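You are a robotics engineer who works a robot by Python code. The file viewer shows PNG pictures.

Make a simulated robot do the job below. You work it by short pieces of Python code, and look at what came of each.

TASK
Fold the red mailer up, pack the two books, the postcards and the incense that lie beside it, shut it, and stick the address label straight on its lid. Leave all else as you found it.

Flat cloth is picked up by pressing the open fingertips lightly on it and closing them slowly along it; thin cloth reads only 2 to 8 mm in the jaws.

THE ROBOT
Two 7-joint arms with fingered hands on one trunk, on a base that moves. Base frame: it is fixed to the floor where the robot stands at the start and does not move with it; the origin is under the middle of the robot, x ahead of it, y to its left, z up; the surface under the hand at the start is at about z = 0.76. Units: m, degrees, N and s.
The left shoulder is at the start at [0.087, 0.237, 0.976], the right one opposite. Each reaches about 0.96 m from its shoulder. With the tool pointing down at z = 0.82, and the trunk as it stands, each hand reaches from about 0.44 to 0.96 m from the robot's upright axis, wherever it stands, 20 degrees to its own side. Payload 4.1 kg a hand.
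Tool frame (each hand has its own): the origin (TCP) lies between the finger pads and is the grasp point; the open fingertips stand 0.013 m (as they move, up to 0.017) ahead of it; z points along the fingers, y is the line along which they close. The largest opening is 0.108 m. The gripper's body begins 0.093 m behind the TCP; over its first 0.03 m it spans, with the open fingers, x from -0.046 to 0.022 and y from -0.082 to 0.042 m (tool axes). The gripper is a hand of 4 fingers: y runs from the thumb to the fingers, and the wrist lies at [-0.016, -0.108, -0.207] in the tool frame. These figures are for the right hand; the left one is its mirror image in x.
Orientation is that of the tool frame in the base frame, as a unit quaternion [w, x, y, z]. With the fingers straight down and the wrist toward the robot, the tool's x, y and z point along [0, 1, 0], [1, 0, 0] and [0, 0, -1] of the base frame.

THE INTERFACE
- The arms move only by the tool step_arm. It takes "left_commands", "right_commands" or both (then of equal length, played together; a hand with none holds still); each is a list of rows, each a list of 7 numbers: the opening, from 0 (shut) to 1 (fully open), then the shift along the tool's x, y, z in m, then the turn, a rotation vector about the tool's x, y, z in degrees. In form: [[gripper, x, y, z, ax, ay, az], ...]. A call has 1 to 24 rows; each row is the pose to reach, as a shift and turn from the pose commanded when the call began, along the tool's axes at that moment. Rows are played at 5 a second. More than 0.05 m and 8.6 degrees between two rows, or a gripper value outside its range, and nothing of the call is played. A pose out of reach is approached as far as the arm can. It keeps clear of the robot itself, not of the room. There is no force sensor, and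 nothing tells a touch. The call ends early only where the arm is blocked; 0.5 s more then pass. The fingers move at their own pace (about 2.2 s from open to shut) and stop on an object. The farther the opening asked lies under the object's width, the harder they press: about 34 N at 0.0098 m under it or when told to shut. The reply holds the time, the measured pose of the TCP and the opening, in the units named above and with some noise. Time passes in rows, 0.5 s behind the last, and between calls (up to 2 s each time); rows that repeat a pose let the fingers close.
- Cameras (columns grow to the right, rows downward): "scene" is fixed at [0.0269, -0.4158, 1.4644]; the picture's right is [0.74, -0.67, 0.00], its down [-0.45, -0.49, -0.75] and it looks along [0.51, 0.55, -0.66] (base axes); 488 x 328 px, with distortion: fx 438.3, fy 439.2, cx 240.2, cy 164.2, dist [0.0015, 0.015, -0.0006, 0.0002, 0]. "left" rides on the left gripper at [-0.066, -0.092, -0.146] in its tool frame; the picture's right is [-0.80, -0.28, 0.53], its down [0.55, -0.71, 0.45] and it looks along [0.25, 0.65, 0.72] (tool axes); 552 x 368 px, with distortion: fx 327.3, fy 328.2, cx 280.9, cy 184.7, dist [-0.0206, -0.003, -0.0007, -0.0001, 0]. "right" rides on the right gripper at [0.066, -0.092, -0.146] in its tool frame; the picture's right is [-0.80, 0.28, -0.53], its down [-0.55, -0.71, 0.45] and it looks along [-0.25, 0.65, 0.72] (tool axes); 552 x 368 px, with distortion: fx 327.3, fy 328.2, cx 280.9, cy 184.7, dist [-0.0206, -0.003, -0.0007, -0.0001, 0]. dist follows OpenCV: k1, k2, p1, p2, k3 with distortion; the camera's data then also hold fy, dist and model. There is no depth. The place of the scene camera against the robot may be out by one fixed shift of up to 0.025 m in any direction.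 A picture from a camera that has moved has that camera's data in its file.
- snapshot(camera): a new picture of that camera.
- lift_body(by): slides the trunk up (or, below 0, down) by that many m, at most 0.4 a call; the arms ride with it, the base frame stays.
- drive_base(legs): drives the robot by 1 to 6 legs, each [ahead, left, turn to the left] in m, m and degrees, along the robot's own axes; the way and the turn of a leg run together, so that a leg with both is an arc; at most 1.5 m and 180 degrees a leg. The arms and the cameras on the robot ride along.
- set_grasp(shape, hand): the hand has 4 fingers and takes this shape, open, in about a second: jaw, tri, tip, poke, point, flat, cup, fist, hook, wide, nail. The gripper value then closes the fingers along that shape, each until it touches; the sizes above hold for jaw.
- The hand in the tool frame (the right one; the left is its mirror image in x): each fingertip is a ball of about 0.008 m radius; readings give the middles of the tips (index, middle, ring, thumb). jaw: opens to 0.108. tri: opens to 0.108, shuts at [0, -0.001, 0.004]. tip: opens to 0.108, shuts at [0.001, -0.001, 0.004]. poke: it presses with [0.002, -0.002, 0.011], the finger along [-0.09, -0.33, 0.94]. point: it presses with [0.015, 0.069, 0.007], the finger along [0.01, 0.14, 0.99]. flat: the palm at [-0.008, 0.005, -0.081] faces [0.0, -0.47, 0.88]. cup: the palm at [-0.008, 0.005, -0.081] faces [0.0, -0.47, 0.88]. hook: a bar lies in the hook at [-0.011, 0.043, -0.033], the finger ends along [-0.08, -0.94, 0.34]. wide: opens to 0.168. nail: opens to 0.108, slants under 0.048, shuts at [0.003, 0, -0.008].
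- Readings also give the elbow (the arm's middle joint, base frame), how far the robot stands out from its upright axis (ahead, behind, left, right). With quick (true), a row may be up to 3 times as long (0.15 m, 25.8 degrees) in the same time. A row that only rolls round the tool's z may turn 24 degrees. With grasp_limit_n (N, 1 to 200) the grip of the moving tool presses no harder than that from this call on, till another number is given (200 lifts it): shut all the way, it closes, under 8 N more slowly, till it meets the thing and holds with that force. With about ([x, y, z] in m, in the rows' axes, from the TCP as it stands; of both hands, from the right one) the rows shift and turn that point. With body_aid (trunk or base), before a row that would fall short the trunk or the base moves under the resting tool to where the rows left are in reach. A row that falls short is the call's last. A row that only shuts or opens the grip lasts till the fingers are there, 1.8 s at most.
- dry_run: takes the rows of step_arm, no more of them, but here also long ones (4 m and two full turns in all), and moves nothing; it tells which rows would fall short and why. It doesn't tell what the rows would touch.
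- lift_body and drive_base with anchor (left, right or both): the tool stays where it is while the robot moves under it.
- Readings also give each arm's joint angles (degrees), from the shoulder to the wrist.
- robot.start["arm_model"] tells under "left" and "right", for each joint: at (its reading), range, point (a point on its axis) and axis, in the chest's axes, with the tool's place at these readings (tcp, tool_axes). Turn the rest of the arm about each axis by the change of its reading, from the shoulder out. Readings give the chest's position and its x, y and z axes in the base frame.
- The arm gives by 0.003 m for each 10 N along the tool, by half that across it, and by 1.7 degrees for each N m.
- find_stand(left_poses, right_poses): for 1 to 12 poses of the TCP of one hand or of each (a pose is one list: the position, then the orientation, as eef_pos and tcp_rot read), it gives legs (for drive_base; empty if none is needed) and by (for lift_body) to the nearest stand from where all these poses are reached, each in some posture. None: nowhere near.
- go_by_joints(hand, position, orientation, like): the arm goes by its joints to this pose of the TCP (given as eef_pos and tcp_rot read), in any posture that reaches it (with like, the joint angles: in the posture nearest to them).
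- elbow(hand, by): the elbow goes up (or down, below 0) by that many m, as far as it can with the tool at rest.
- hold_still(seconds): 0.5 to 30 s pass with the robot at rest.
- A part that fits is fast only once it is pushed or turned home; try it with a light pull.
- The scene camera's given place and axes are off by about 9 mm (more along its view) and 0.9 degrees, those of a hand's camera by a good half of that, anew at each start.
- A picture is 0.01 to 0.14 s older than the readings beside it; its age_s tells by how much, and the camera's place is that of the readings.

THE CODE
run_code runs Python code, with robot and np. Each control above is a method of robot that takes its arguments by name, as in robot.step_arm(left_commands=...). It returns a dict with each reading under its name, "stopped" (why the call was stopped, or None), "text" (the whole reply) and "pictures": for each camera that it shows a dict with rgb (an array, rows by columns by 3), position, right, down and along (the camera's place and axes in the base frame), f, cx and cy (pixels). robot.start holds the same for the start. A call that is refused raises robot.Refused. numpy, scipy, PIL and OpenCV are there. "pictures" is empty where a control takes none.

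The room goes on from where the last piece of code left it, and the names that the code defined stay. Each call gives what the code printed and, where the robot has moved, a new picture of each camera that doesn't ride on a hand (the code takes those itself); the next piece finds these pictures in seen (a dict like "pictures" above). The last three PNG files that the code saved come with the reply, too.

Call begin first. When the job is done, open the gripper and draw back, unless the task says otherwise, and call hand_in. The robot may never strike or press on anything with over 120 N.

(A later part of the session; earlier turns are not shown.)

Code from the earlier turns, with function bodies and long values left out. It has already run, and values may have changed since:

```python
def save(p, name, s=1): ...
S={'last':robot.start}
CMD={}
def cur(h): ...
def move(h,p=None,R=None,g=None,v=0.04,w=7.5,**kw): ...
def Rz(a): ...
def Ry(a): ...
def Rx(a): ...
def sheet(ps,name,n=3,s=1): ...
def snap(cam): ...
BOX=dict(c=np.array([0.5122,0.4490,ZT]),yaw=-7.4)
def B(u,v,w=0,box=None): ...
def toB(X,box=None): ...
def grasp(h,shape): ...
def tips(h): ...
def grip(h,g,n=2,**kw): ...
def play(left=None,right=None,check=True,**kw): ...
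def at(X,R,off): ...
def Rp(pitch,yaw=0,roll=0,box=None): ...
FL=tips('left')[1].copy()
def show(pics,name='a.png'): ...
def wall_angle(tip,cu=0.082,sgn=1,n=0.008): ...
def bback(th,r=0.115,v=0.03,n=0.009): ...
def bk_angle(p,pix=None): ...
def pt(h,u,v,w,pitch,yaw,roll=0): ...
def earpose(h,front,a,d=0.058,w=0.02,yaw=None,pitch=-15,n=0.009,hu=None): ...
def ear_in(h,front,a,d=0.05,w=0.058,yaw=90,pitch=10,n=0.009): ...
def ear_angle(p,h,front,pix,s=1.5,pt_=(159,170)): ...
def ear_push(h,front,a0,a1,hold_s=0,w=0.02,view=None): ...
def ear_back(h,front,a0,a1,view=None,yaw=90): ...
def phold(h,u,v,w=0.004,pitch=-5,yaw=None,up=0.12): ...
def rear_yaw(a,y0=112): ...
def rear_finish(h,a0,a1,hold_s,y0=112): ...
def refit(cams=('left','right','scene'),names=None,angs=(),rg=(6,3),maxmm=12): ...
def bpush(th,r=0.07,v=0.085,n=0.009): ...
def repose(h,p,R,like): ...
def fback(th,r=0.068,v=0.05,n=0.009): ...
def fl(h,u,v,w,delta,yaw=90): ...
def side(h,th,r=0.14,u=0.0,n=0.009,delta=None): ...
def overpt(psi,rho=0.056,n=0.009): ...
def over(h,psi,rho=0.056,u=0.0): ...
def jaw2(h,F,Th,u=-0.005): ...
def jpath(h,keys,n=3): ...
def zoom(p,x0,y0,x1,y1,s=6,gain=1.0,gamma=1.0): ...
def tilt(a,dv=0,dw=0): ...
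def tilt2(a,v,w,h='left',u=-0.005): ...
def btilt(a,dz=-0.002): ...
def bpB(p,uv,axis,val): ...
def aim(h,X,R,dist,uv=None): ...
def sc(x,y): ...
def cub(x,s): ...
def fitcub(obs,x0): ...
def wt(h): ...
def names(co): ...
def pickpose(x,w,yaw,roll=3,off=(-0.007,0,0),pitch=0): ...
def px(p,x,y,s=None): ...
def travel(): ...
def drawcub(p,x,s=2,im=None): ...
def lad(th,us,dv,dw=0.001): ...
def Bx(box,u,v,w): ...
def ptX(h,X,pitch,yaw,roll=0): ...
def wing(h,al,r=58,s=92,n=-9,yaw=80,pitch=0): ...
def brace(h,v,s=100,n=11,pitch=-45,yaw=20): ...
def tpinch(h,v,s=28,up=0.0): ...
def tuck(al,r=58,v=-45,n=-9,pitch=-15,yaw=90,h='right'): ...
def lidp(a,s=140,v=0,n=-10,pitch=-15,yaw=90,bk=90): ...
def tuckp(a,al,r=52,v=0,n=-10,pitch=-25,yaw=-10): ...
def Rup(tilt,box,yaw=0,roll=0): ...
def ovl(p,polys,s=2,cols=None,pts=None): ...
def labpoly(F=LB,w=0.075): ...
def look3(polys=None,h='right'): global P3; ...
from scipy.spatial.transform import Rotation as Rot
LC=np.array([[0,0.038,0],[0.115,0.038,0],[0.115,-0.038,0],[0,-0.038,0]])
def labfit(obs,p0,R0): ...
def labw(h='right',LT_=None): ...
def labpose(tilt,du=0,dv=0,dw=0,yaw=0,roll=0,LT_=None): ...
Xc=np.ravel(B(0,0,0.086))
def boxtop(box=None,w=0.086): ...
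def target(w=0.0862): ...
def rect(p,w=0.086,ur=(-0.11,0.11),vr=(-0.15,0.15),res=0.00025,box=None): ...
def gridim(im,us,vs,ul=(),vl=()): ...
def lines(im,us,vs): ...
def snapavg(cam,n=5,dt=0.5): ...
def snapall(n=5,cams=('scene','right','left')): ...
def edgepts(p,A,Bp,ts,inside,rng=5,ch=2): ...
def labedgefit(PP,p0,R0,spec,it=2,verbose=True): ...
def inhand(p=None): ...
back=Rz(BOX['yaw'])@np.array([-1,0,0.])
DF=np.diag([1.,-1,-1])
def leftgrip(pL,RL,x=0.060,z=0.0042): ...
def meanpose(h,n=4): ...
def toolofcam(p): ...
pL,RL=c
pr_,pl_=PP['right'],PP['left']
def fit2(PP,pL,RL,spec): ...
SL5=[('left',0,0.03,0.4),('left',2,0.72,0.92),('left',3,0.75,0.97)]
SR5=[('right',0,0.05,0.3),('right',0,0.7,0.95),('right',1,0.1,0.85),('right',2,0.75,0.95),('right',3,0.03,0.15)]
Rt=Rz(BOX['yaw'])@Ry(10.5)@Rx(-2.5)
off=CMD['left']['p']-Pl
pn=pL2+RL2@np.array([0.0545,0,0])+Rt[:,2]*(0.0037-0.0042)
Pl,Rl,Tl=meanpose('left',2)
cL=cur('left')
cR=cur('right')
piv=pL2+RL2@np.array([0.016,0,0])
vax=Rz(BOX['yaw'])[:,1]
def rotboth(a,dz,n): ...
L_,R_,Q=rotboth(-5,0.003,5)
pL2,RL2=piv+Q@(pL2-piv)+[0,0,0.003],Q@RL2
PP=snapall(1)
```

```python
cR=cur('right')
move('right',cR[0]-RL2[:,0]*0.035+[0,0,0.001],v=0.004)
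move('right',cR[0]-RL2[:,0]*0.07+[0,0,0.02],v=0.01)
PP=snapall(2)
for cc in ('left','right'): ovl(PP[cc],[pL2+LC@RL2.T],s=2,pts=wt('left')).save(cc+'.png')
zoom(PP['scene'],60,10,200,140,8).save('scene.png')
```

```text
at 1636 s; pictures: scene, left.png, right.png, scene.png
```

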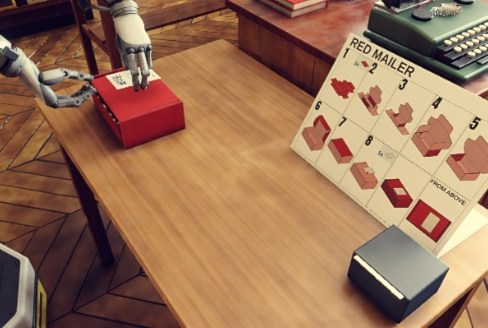

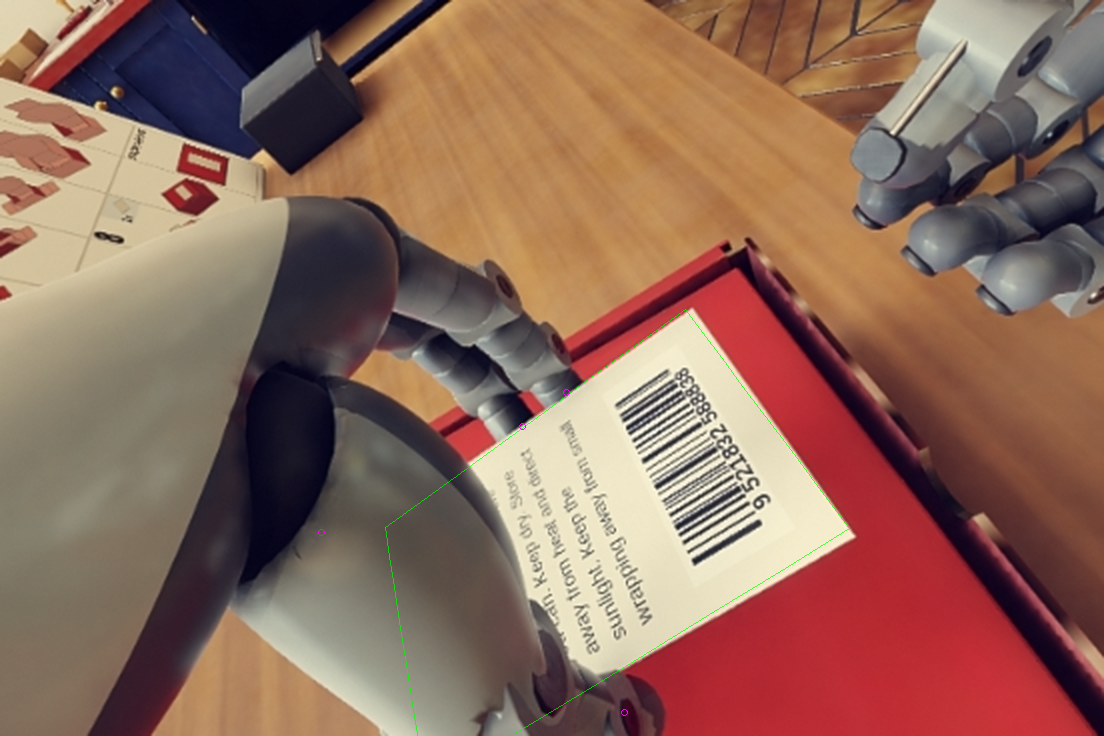

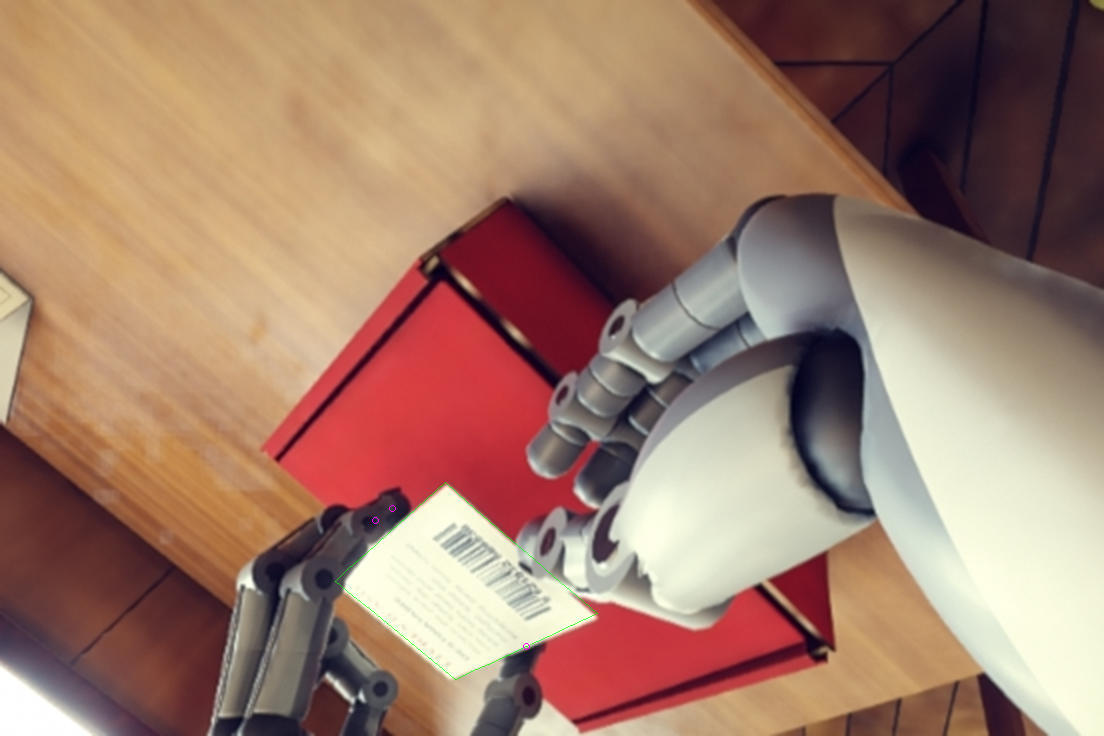

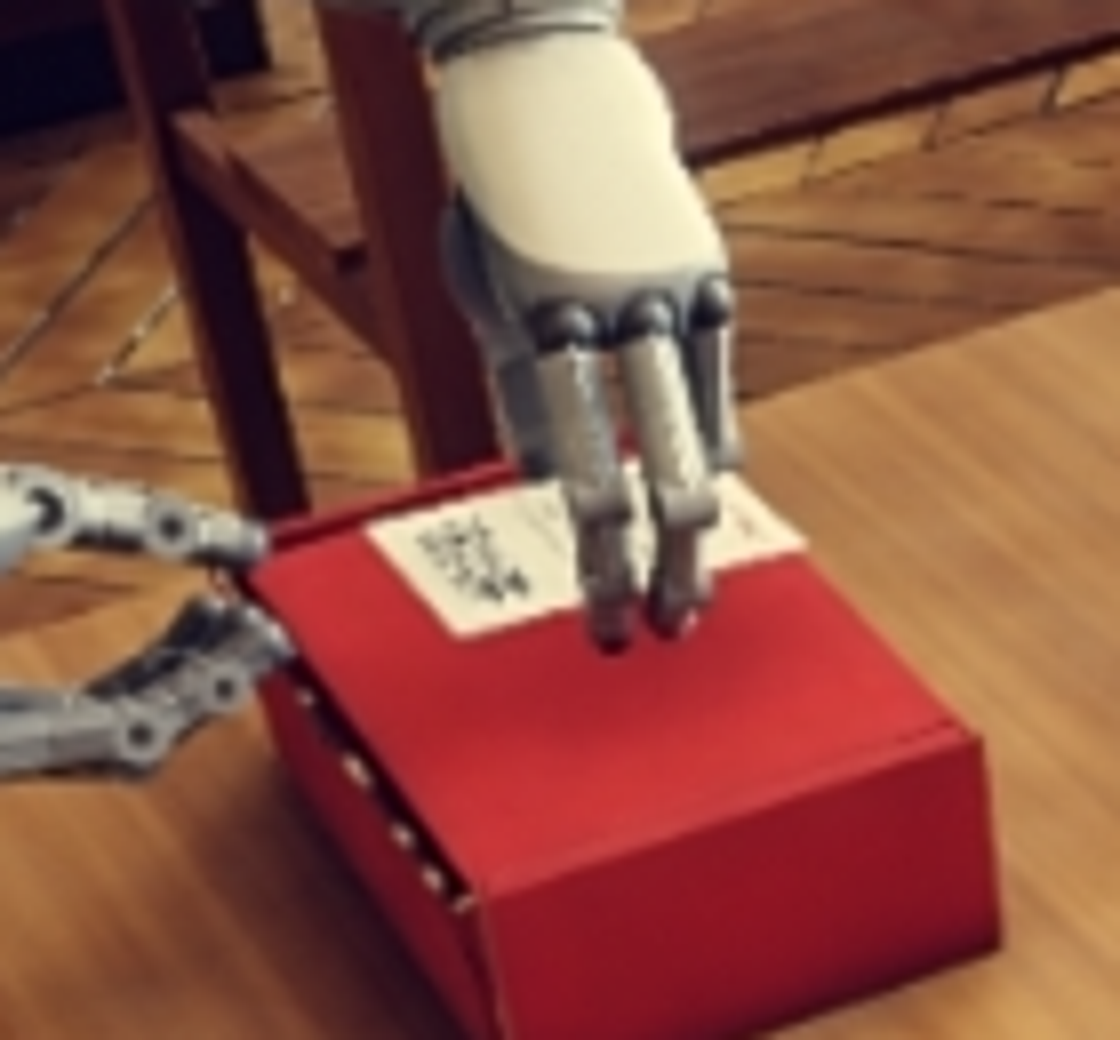

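```python
SL6=[('left',0,0.03,0.42),('left',2,0.7,0.97),('left',3,0.03,0.97)]
SR6=[('right',0,0.05,0.35),('right',0,0.7,0.95),('right',1,0.1,0.9),('right',2,0.75,0.95),('right',3,0.03,0.35)]
SS6=[('scene',0,0.03,0.35),('scene',3,0.1,0.9),('scene',2,0.7,0.95),('scene',2,0.03,0.2),('scene',1,0.1,0.9)]
pL2,RL2=fit2(PP,pL2,RL2,SL6+SR6)
fit2(PP,pL2,RL2,SL6+SR6+SS6); fit2(PP,pL2,RL2,SR6)
Pl,Rl,Tl=meanpose('left',3)
print(((Pl+Tl@Rl.T-pL2)@RL2).round(4).tolist())
cL=cur('left')
LTL=dict(p=cL[1].T@(pL2-cL[0]),R=cL[1].T@RL2)     # label in the commanded left frame
TipL=(Pl+Tl@Rl.T-pL2)@RL2
def lidw(u): return 0.0855-(0.08-u)*0.039
def setpose(h,yaw=0,du=0,dv=0,tilt=-1.0,roll=0):
    Rw=Rz(BOX['yaw']+yaw)@Ry(tilt)@Rx(roll); c_=np.ravel(B(du,-0.02+dv,lidw(0)+h)); p_=c_-Rw@np.array([0.0575,0,0])
    R=Rw@LTL['R'].T; return p_-R@LTL['p'],R,p_,Rw
p,R,p_,Rw=setpose(0.022,yaw=-0.1)
print([toB(x).round(4) for x in p_+TipL[[0,1,3]]@Rw.T])
move('left',p,R,v=0.003,w=1.0)
PP=snapall(3)
pL2,RL2=fit2(PP,p_,Rw,SL6+SR6); fit2(PP,pL2,RL2,SR6)
print(lines(*rect(PP['right'])))
for cc in ('left','right'): ovl(PP[cc],[pL2+LC@RL2.T,boxtop()],s=2,pts=wt('left')).save(cc+'.png')
zoom(PP['scene'],60,10,200,140,8).save('scene.png')
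```

```text
n 73 rms 0.62 bloom 0.58 ypr [ 2.01  3.4  -0.54]
[[-0.0569, 0.0179, 0.131], [0.0579, 0.0219, 0.1241], [0.0606, -0.054, 0.1249], [-0.0542, -0.058, 0.1317]]
n 119 rms 0.53 bloom 0.33 ypr [ 2.06  3.34 -0.63]
[[-0.057, 0.018, 0.1311], [0.0577, 0.0222, 0.1244], [0.0605, -0.0538, 0.1253], [-0.0542, -0.0579, 0.132]]
n 44 rms 0.27 bloom 0.05 ypr [1.57 3.69 0.36]
[[-0.0575, 0.0167, 0.1335], [0.0572, 0.0199, 0.1261], [0.0593, -0.0561, 0.1256], [-0.0554, -0.0593, 0.133]]
[[0.045, -0.0443, -0.0059], [0.0632, -0.0449, -0.0082], [0.0853, 0.0058, 0.0563], [0.0632, 0.0435, -0.0084]]
[array([-0.0125, -0.0643,  0.0982]), array([ 0.0057, -0.0649,  0.0963]), array([0.0059, 0.0235, 0.0961])]
n 69 rms 0.95 bloom 0.73 ypr [-0.17 -1.15 -0.25]
[[-0.0576, 0.0176, 0.1026], [0.0574, 0.0173, 0.1049], [0.0571, -0.0587, 0.1052], [-0.0579, -0.0584, 0.1029]]
n 42 rms 0.64 bloom -0.06 ypr [-0.44  0.04  1.24]
[[-0.0595, 0.0161, 0.1083], [0.0555, 0.0152, 0.1082], [0.055, -0.0608, 0.1066], [-0.06, -0.0599, 0.1067]]
{'L': (np.float64(0.4), np.float64(0.1074)), 'R': (np.float64(-0.23), np.float64(-0.1144)), 'back': (np.float64(0.33), np.float64(0.0837))}
at 1641 s; pictures: scene, left.png, right.png, scene.png
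```

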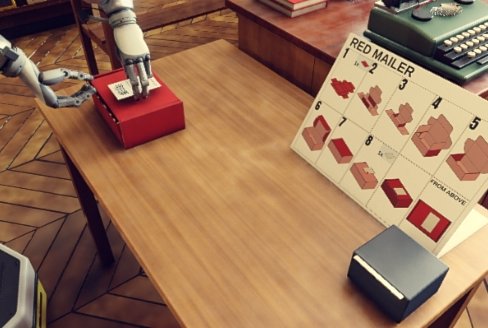

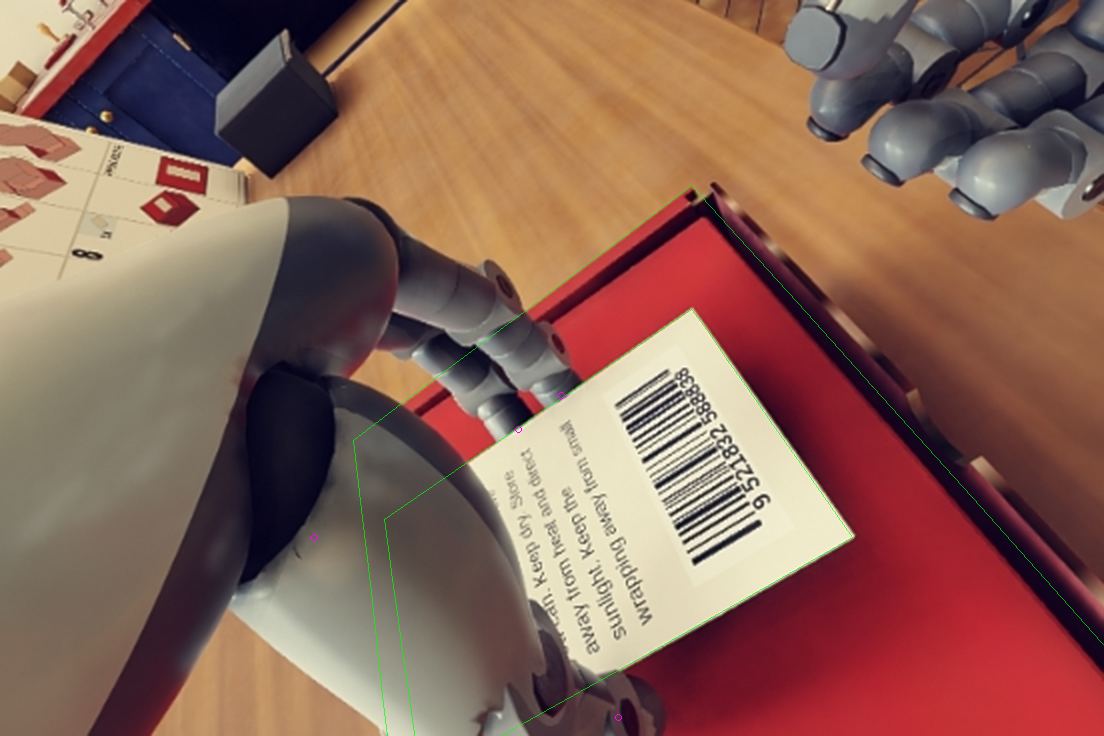

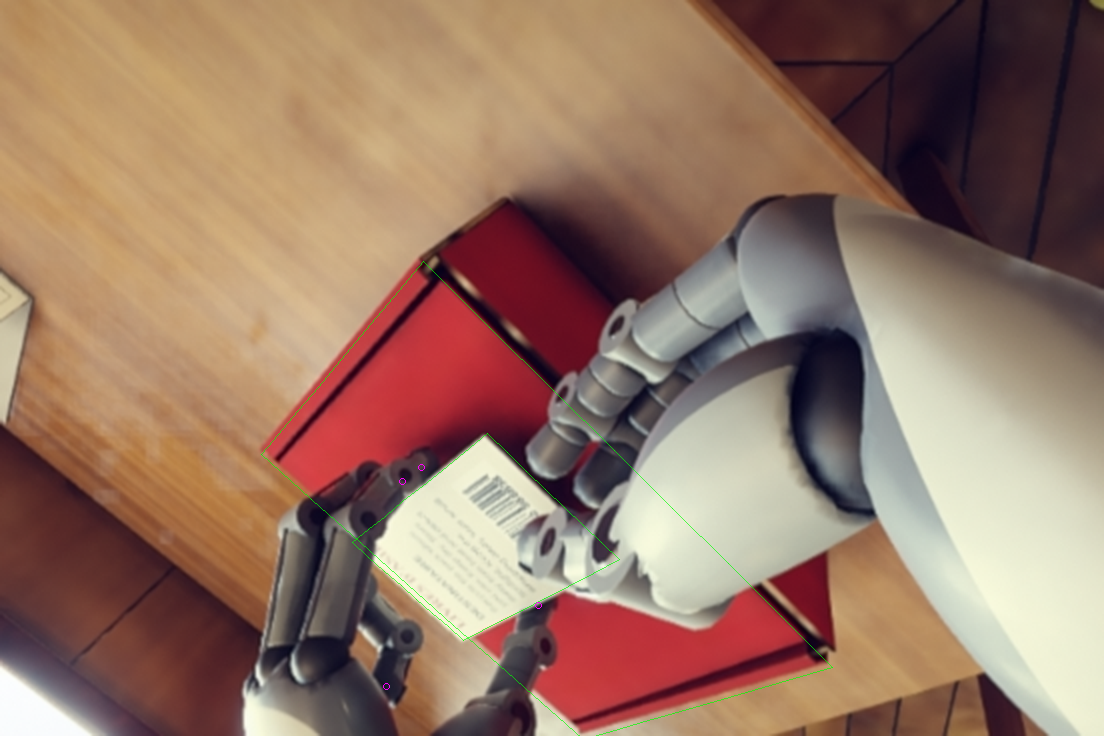

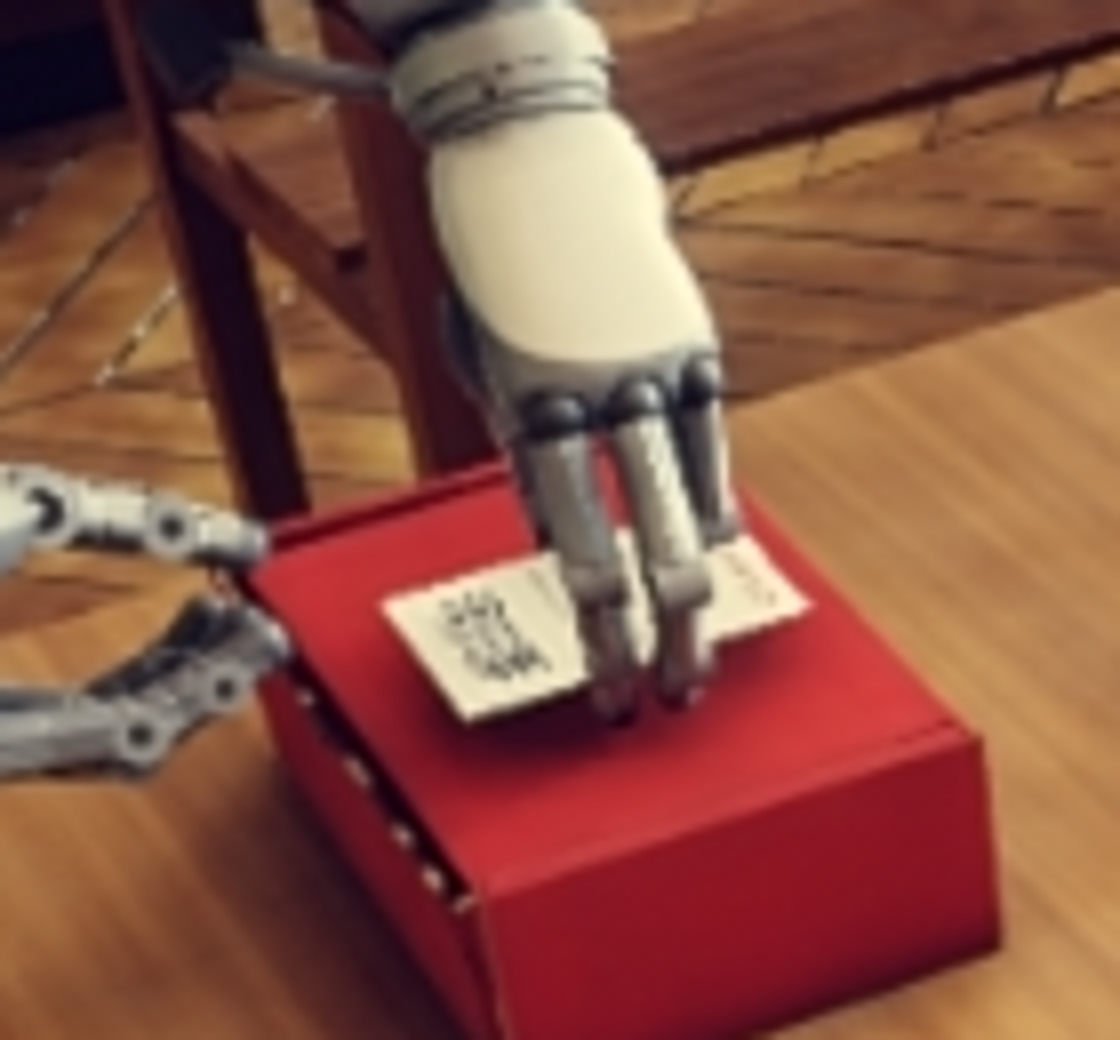

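```python
p,R,p_,Rw=setpose(0.0188,yaw=0.6,du=0.0005,dv=0.0005)
move('left',p,R,v=0.001,w=0.5)
S['last']=robot.hold_still(seconds=0.5)
print([toB(x).round(4) for x in wt('left')])
grip('left',0.88,n=3)
PP=snapall(2)
for cc in ('left','right'): ovl(PP[cc],[target(0.083),boxtop()],s=2,pts=wt('left')).save(cc+'.png')
zoom(PP['scene'],60,10,200,140,8).save('scene.png')
```

```text
[array([-0.0102, -0.0646,  0.0959]), array([ 0.008 , -0.065 ,  0.0939]), array([ 0.0284, -0.0141,  0.1588]), array([0.0067, 0.0234, 0.0939])]
at 1646 s; pictures: scene, left.png, right.png, scene.png
```

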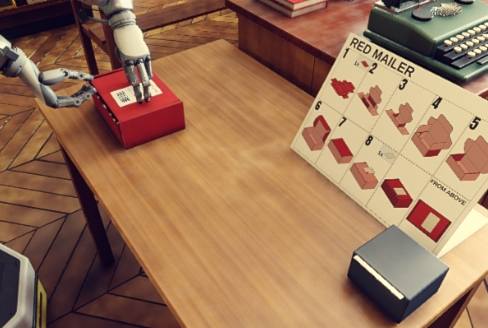

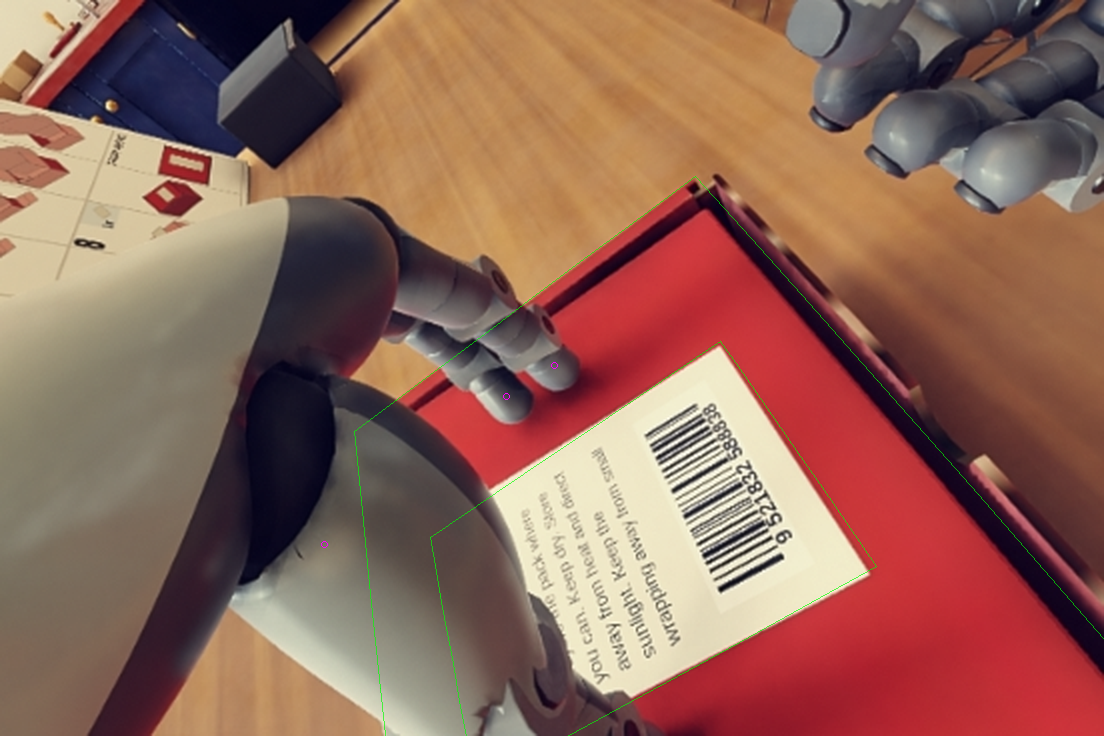

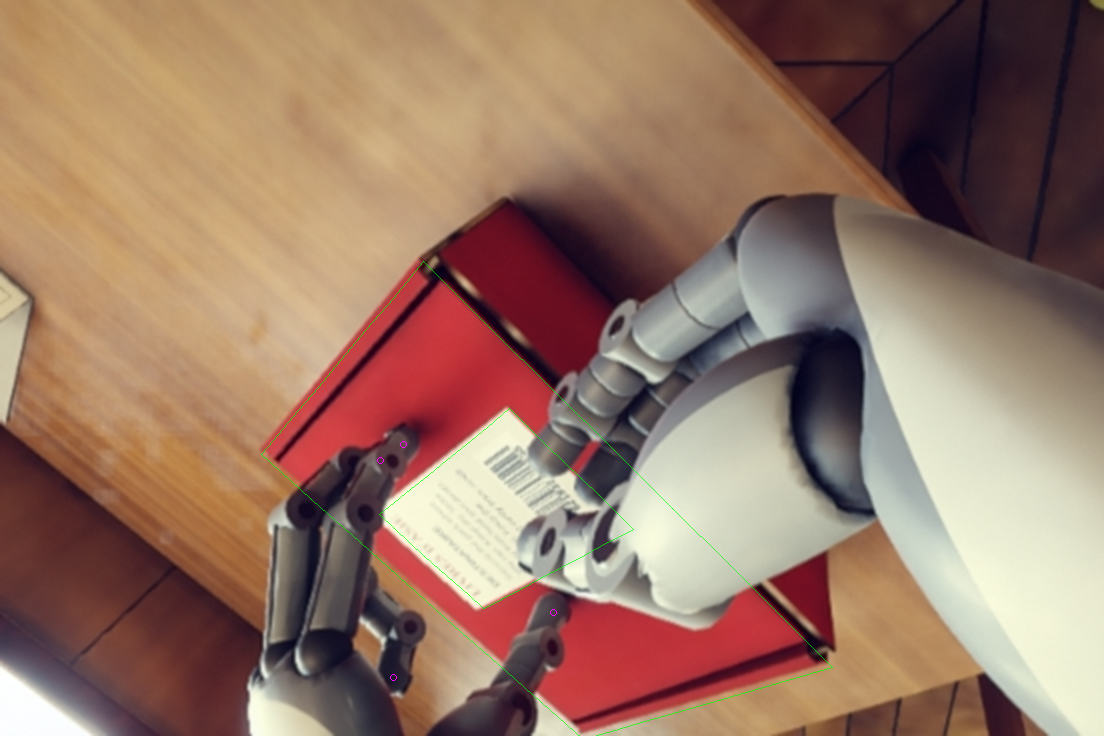

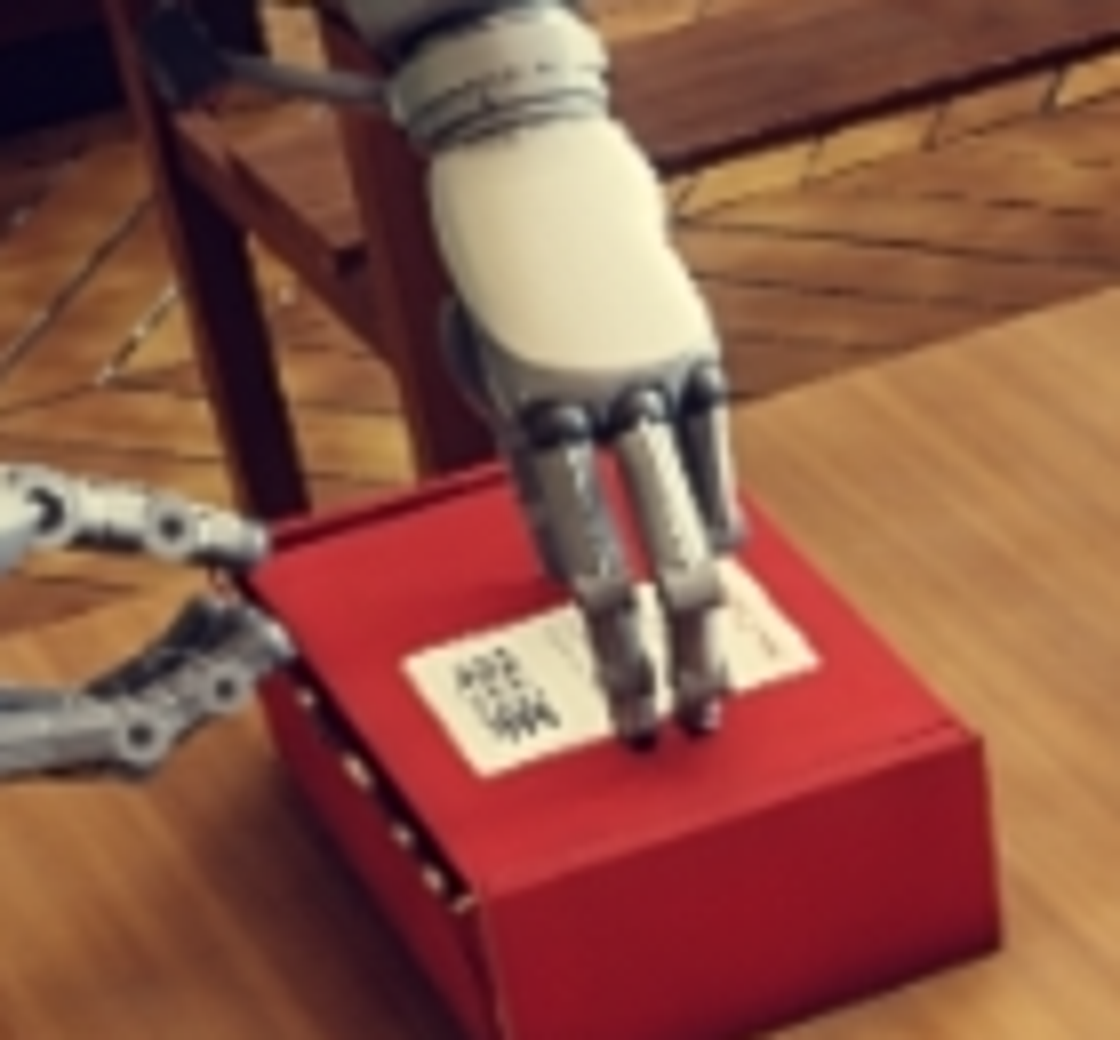

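```python
cL=cur('left'); move('left',cL[0]+[0,0,0.05],v=0.01)
cR=cur('right'); move('right',cR[0]+back*0.03+Rz(BOX['yaw'])@np.array([0,-0.08,0.05]),v=0.02)
LV2=aim('left',Xc,Rp(10,-75),0.38,uv=(400,175))
move('left',*LV2,g=1.0)
def topcheck(n=3,show=True):
    global PP,pL2,RL2
    PP=snapall(n)
    ALL=[('left',e,0.05,0.95) for e in range(4)]
    pL2,RL2=labedgefit(PP,np.ravel(B(-0.057,-0.019,0.0805)),Rz(BOX['yaw'])@Ry(-2),ALL,it=4)
    im,us,vs=rect(PP['left'],w=0.083); print(lines(*rect(PP['left'])))
    if show:
        gridim(im,us,vs,(-0.0575,0.0575,-0.085,0.081),(0.019,-0.057)).save('z.png')
        zoom(PP['scene'],60,40,200,160,8).save('scene.png'); save(PP['right'],'right.png',2)
topcheck()
```

```text
n 40 rms 0.11 bloom 0.47 ypr [-0.85 -1.78 -0.94]
[[-0.0551, 0.0175, 0.0777], [0.0598, 0.0158, 0.0813], [0.0586, -0.0601, 0.0825], [-0.0563, -0.0584, 0.079]]
{'L': (np.float64(0.13), np.float64(0.111)), 'R': (np.float64(-0.66), np.float64(-0.1119)), 'back': (np.float64(0.15), np.float64(0.0812))}
at 1652 s; pictures: scene, z.png, scene.png, right.png
```

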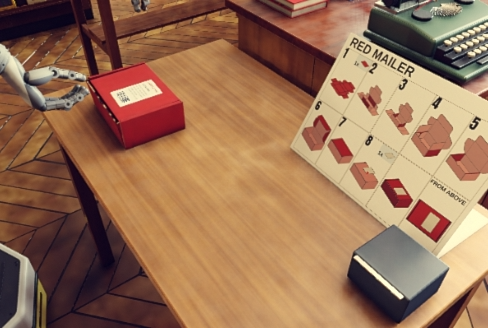

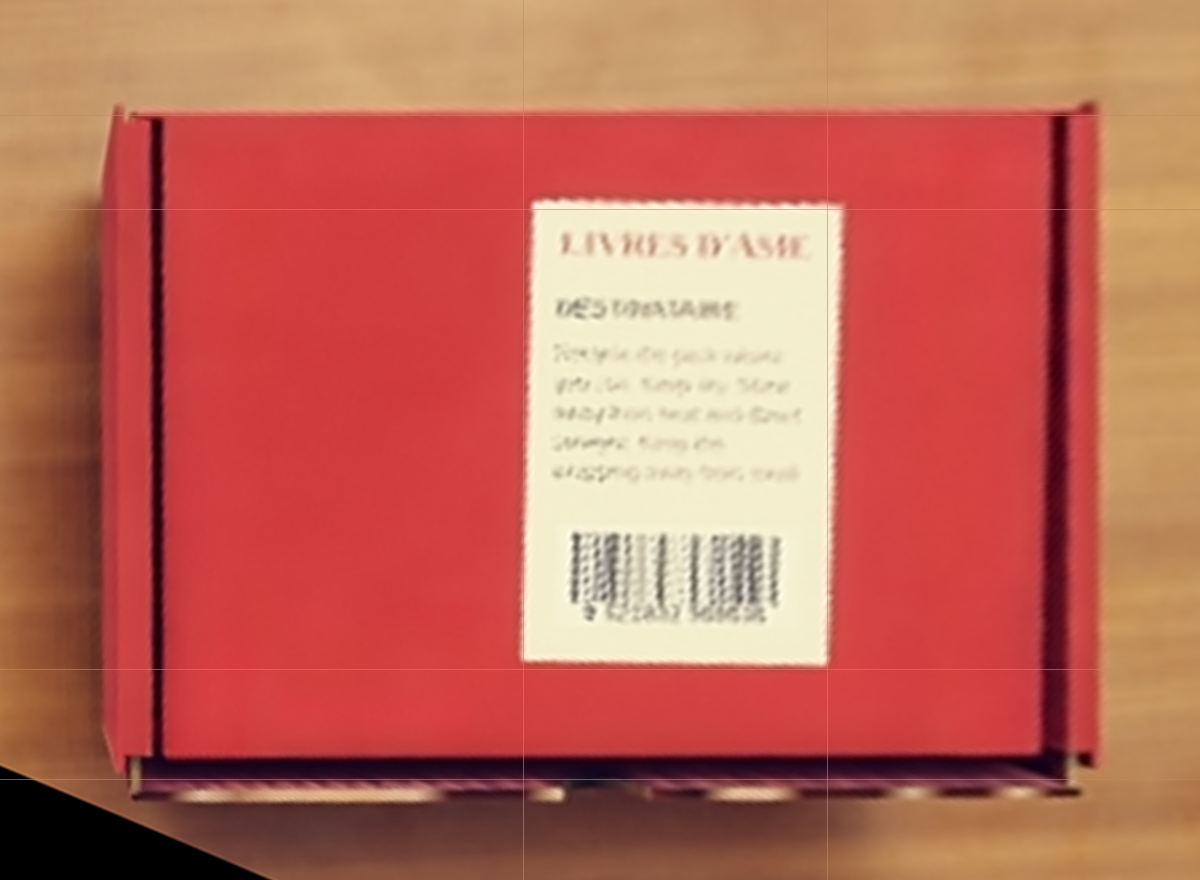

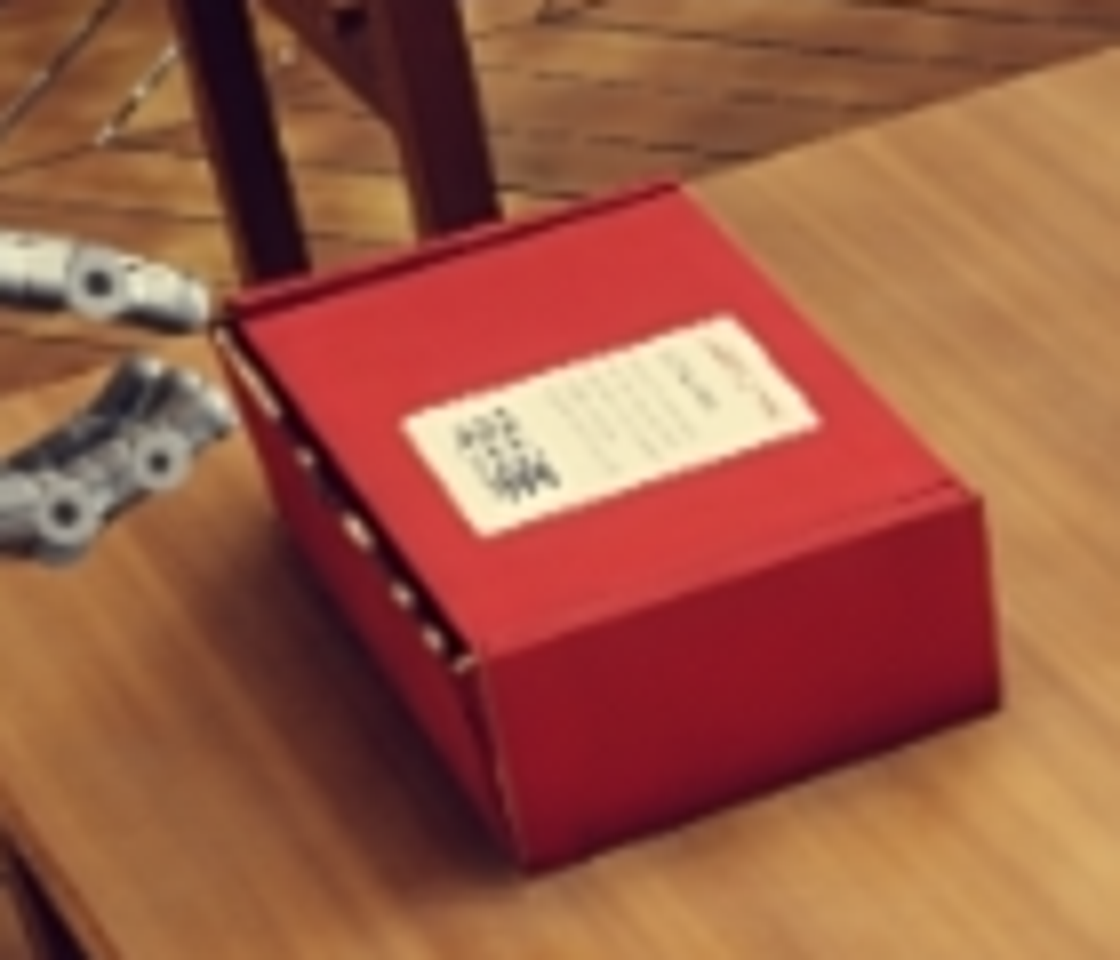

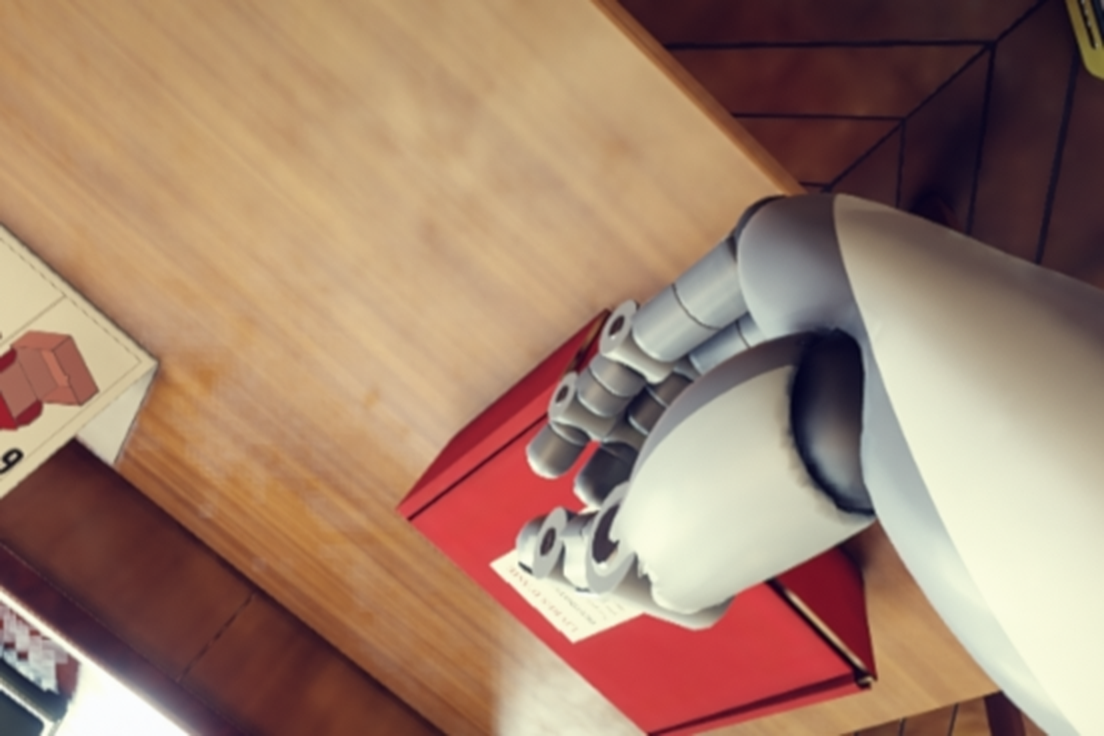

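```python
Rw_=Rup(12,BOX)
move('right',np.ravel(B(-0.15,-0.02,0.12)),Rw_,g=0.02,v=0.02,w=4)
move('right',np.ravel(B(-0.14,-0.005,0.064)),v=0.015)
move('right',np.ravel(B(-0.110,-0.005,0.064)),v=0.008)
grasp('left','flat')
RH=Rp(16,-88)
move('left',at(np.ravel(B(0.025,-0.02,0.16)),RH,FL),RH,v=0.03,w=6)
move('left',at(np.ravel(B(0.025,-0.02,0.105)),RH,FL),RH,v=0.012)
PP=snapall(2)
print([toB(x).round(4) for x in wt('left')]); print([toB(x).round(4) for x in wt('right')])
for cc in ('left','right'): ovl(PP[cc],[pL2+LC@RL2.T,boxtop()],s=2,pts=wt('left')).save(cc+'.png')
zoom(PP['scene'],40,20,200,160,7).save('scene.png')
```

```text
[array([ 0.0008, -0.0076,  0.1097]), array([ 0.0259, -0.0209,  0.1044]), array([ 0.0507, -0.0124,  0.1126]), array([-0.0011,  0.0348,  0.1302])]
[array([-0.1055, -0.0155,  0.0553]), array([-0.1059,  0.0034,  0.0549]), array([-0.1115,  0.0214,  0.0549]), array([-0.104 , -0.0085,  0.0736])]
at 1661 s; pictures: scene, left.png, right.png, scene.png
```

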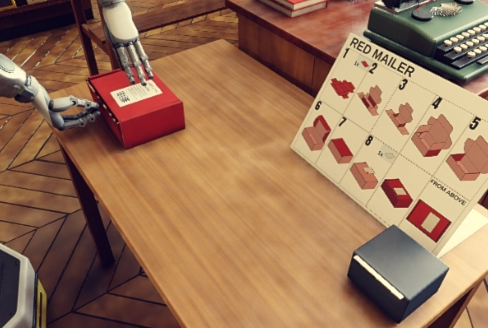

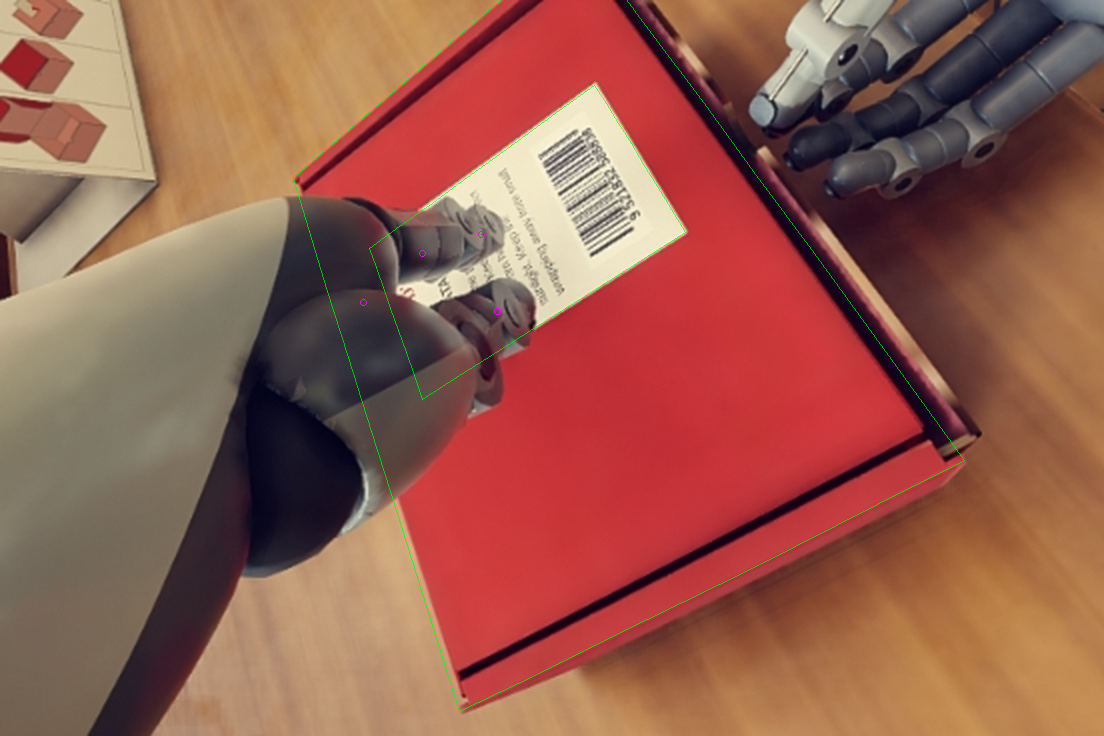

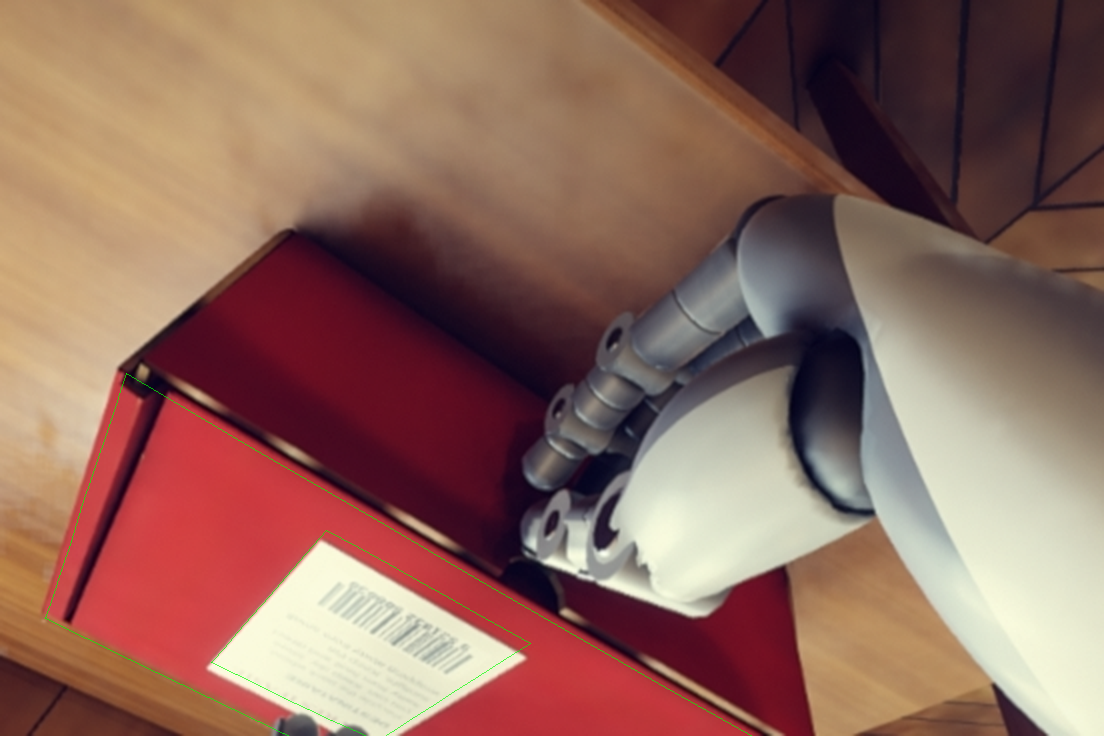

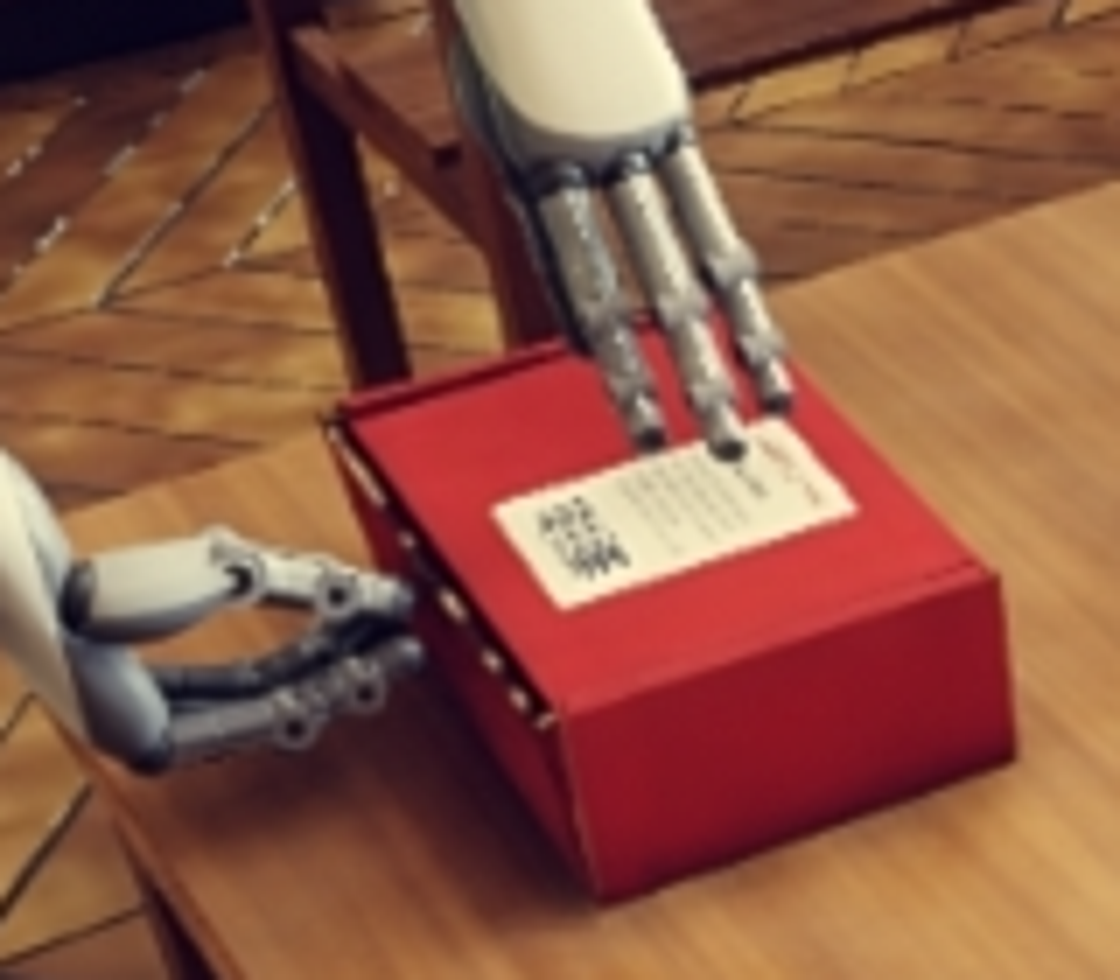

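```python
move('right',np.ravel(B(-0.106,-0.02,0.059)),v=0.004)
ims=[]
def state():
    p=snap('right'); return p
for w in (0.096,0.092,0.089,0.086):
    move('left',at(np.ravel(B(0.012,-0.02,w)),RH,FL),RH,v=0.003)
    Pl,Rl,Tl=meanpose('left',2)
    print(w,[toB(x).round(4).tolist() for x in (Pl+Tl@Rl.T)[:3]],Tl[1].round(4),'give',((Pl+Rl@FL)-(CMD['left']['p']+RH@FL)).round(4))
    ims.append(zoom(snap('right'),20,140,300,368,3))
sheet(ims,'z.png',n=2)
PP=snapall(1); ovl(PP['left'],[pL2+LC@RL2.T,boxtop()],s=2,pts=wt('left')).save('left.png')
zoom(PP['scene'],40,20,200,160,7).save('scene.png')
```

```text
0.096 [[-0.013, -0.0077, 0.1018], [0.0122, -0.0209, 0.0965], [0.037, -0.0125, 0.1047]] [ 0.0113  0.1143 -0.0205] give [ 0.0006 -0.0007  0.0013]
0.092 [[-0.0144, -0.0092, 0.0966], [0.0107, -0.0224, 0.0913], [0.0355, -0.014, 0.0995]] [ 0.0113  0.1143 -0.0205] give [-0.0011 -0.0019  0.    ]
0.089 [[-0.015, -0.0092, 0.0949], [0.0108, -0.0238, 0.0903], [0.035, -0.014, 0.0978]] [ 0.0118  0.1154 -0.0214] give [-0.0016 -0.0018  0.0014]
0.086 [[-0.0132, -0.0103, 0.0956], [0.0122, -0.0246, 0.0912], [0.0367, -0.015, 0.0986]] [ 0.0115  0.1152 -0.0214] give [-0.0001 -0.0033  0.0052]
at 1671 s; pictures: scene, z.png, left.png, scene.png
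```

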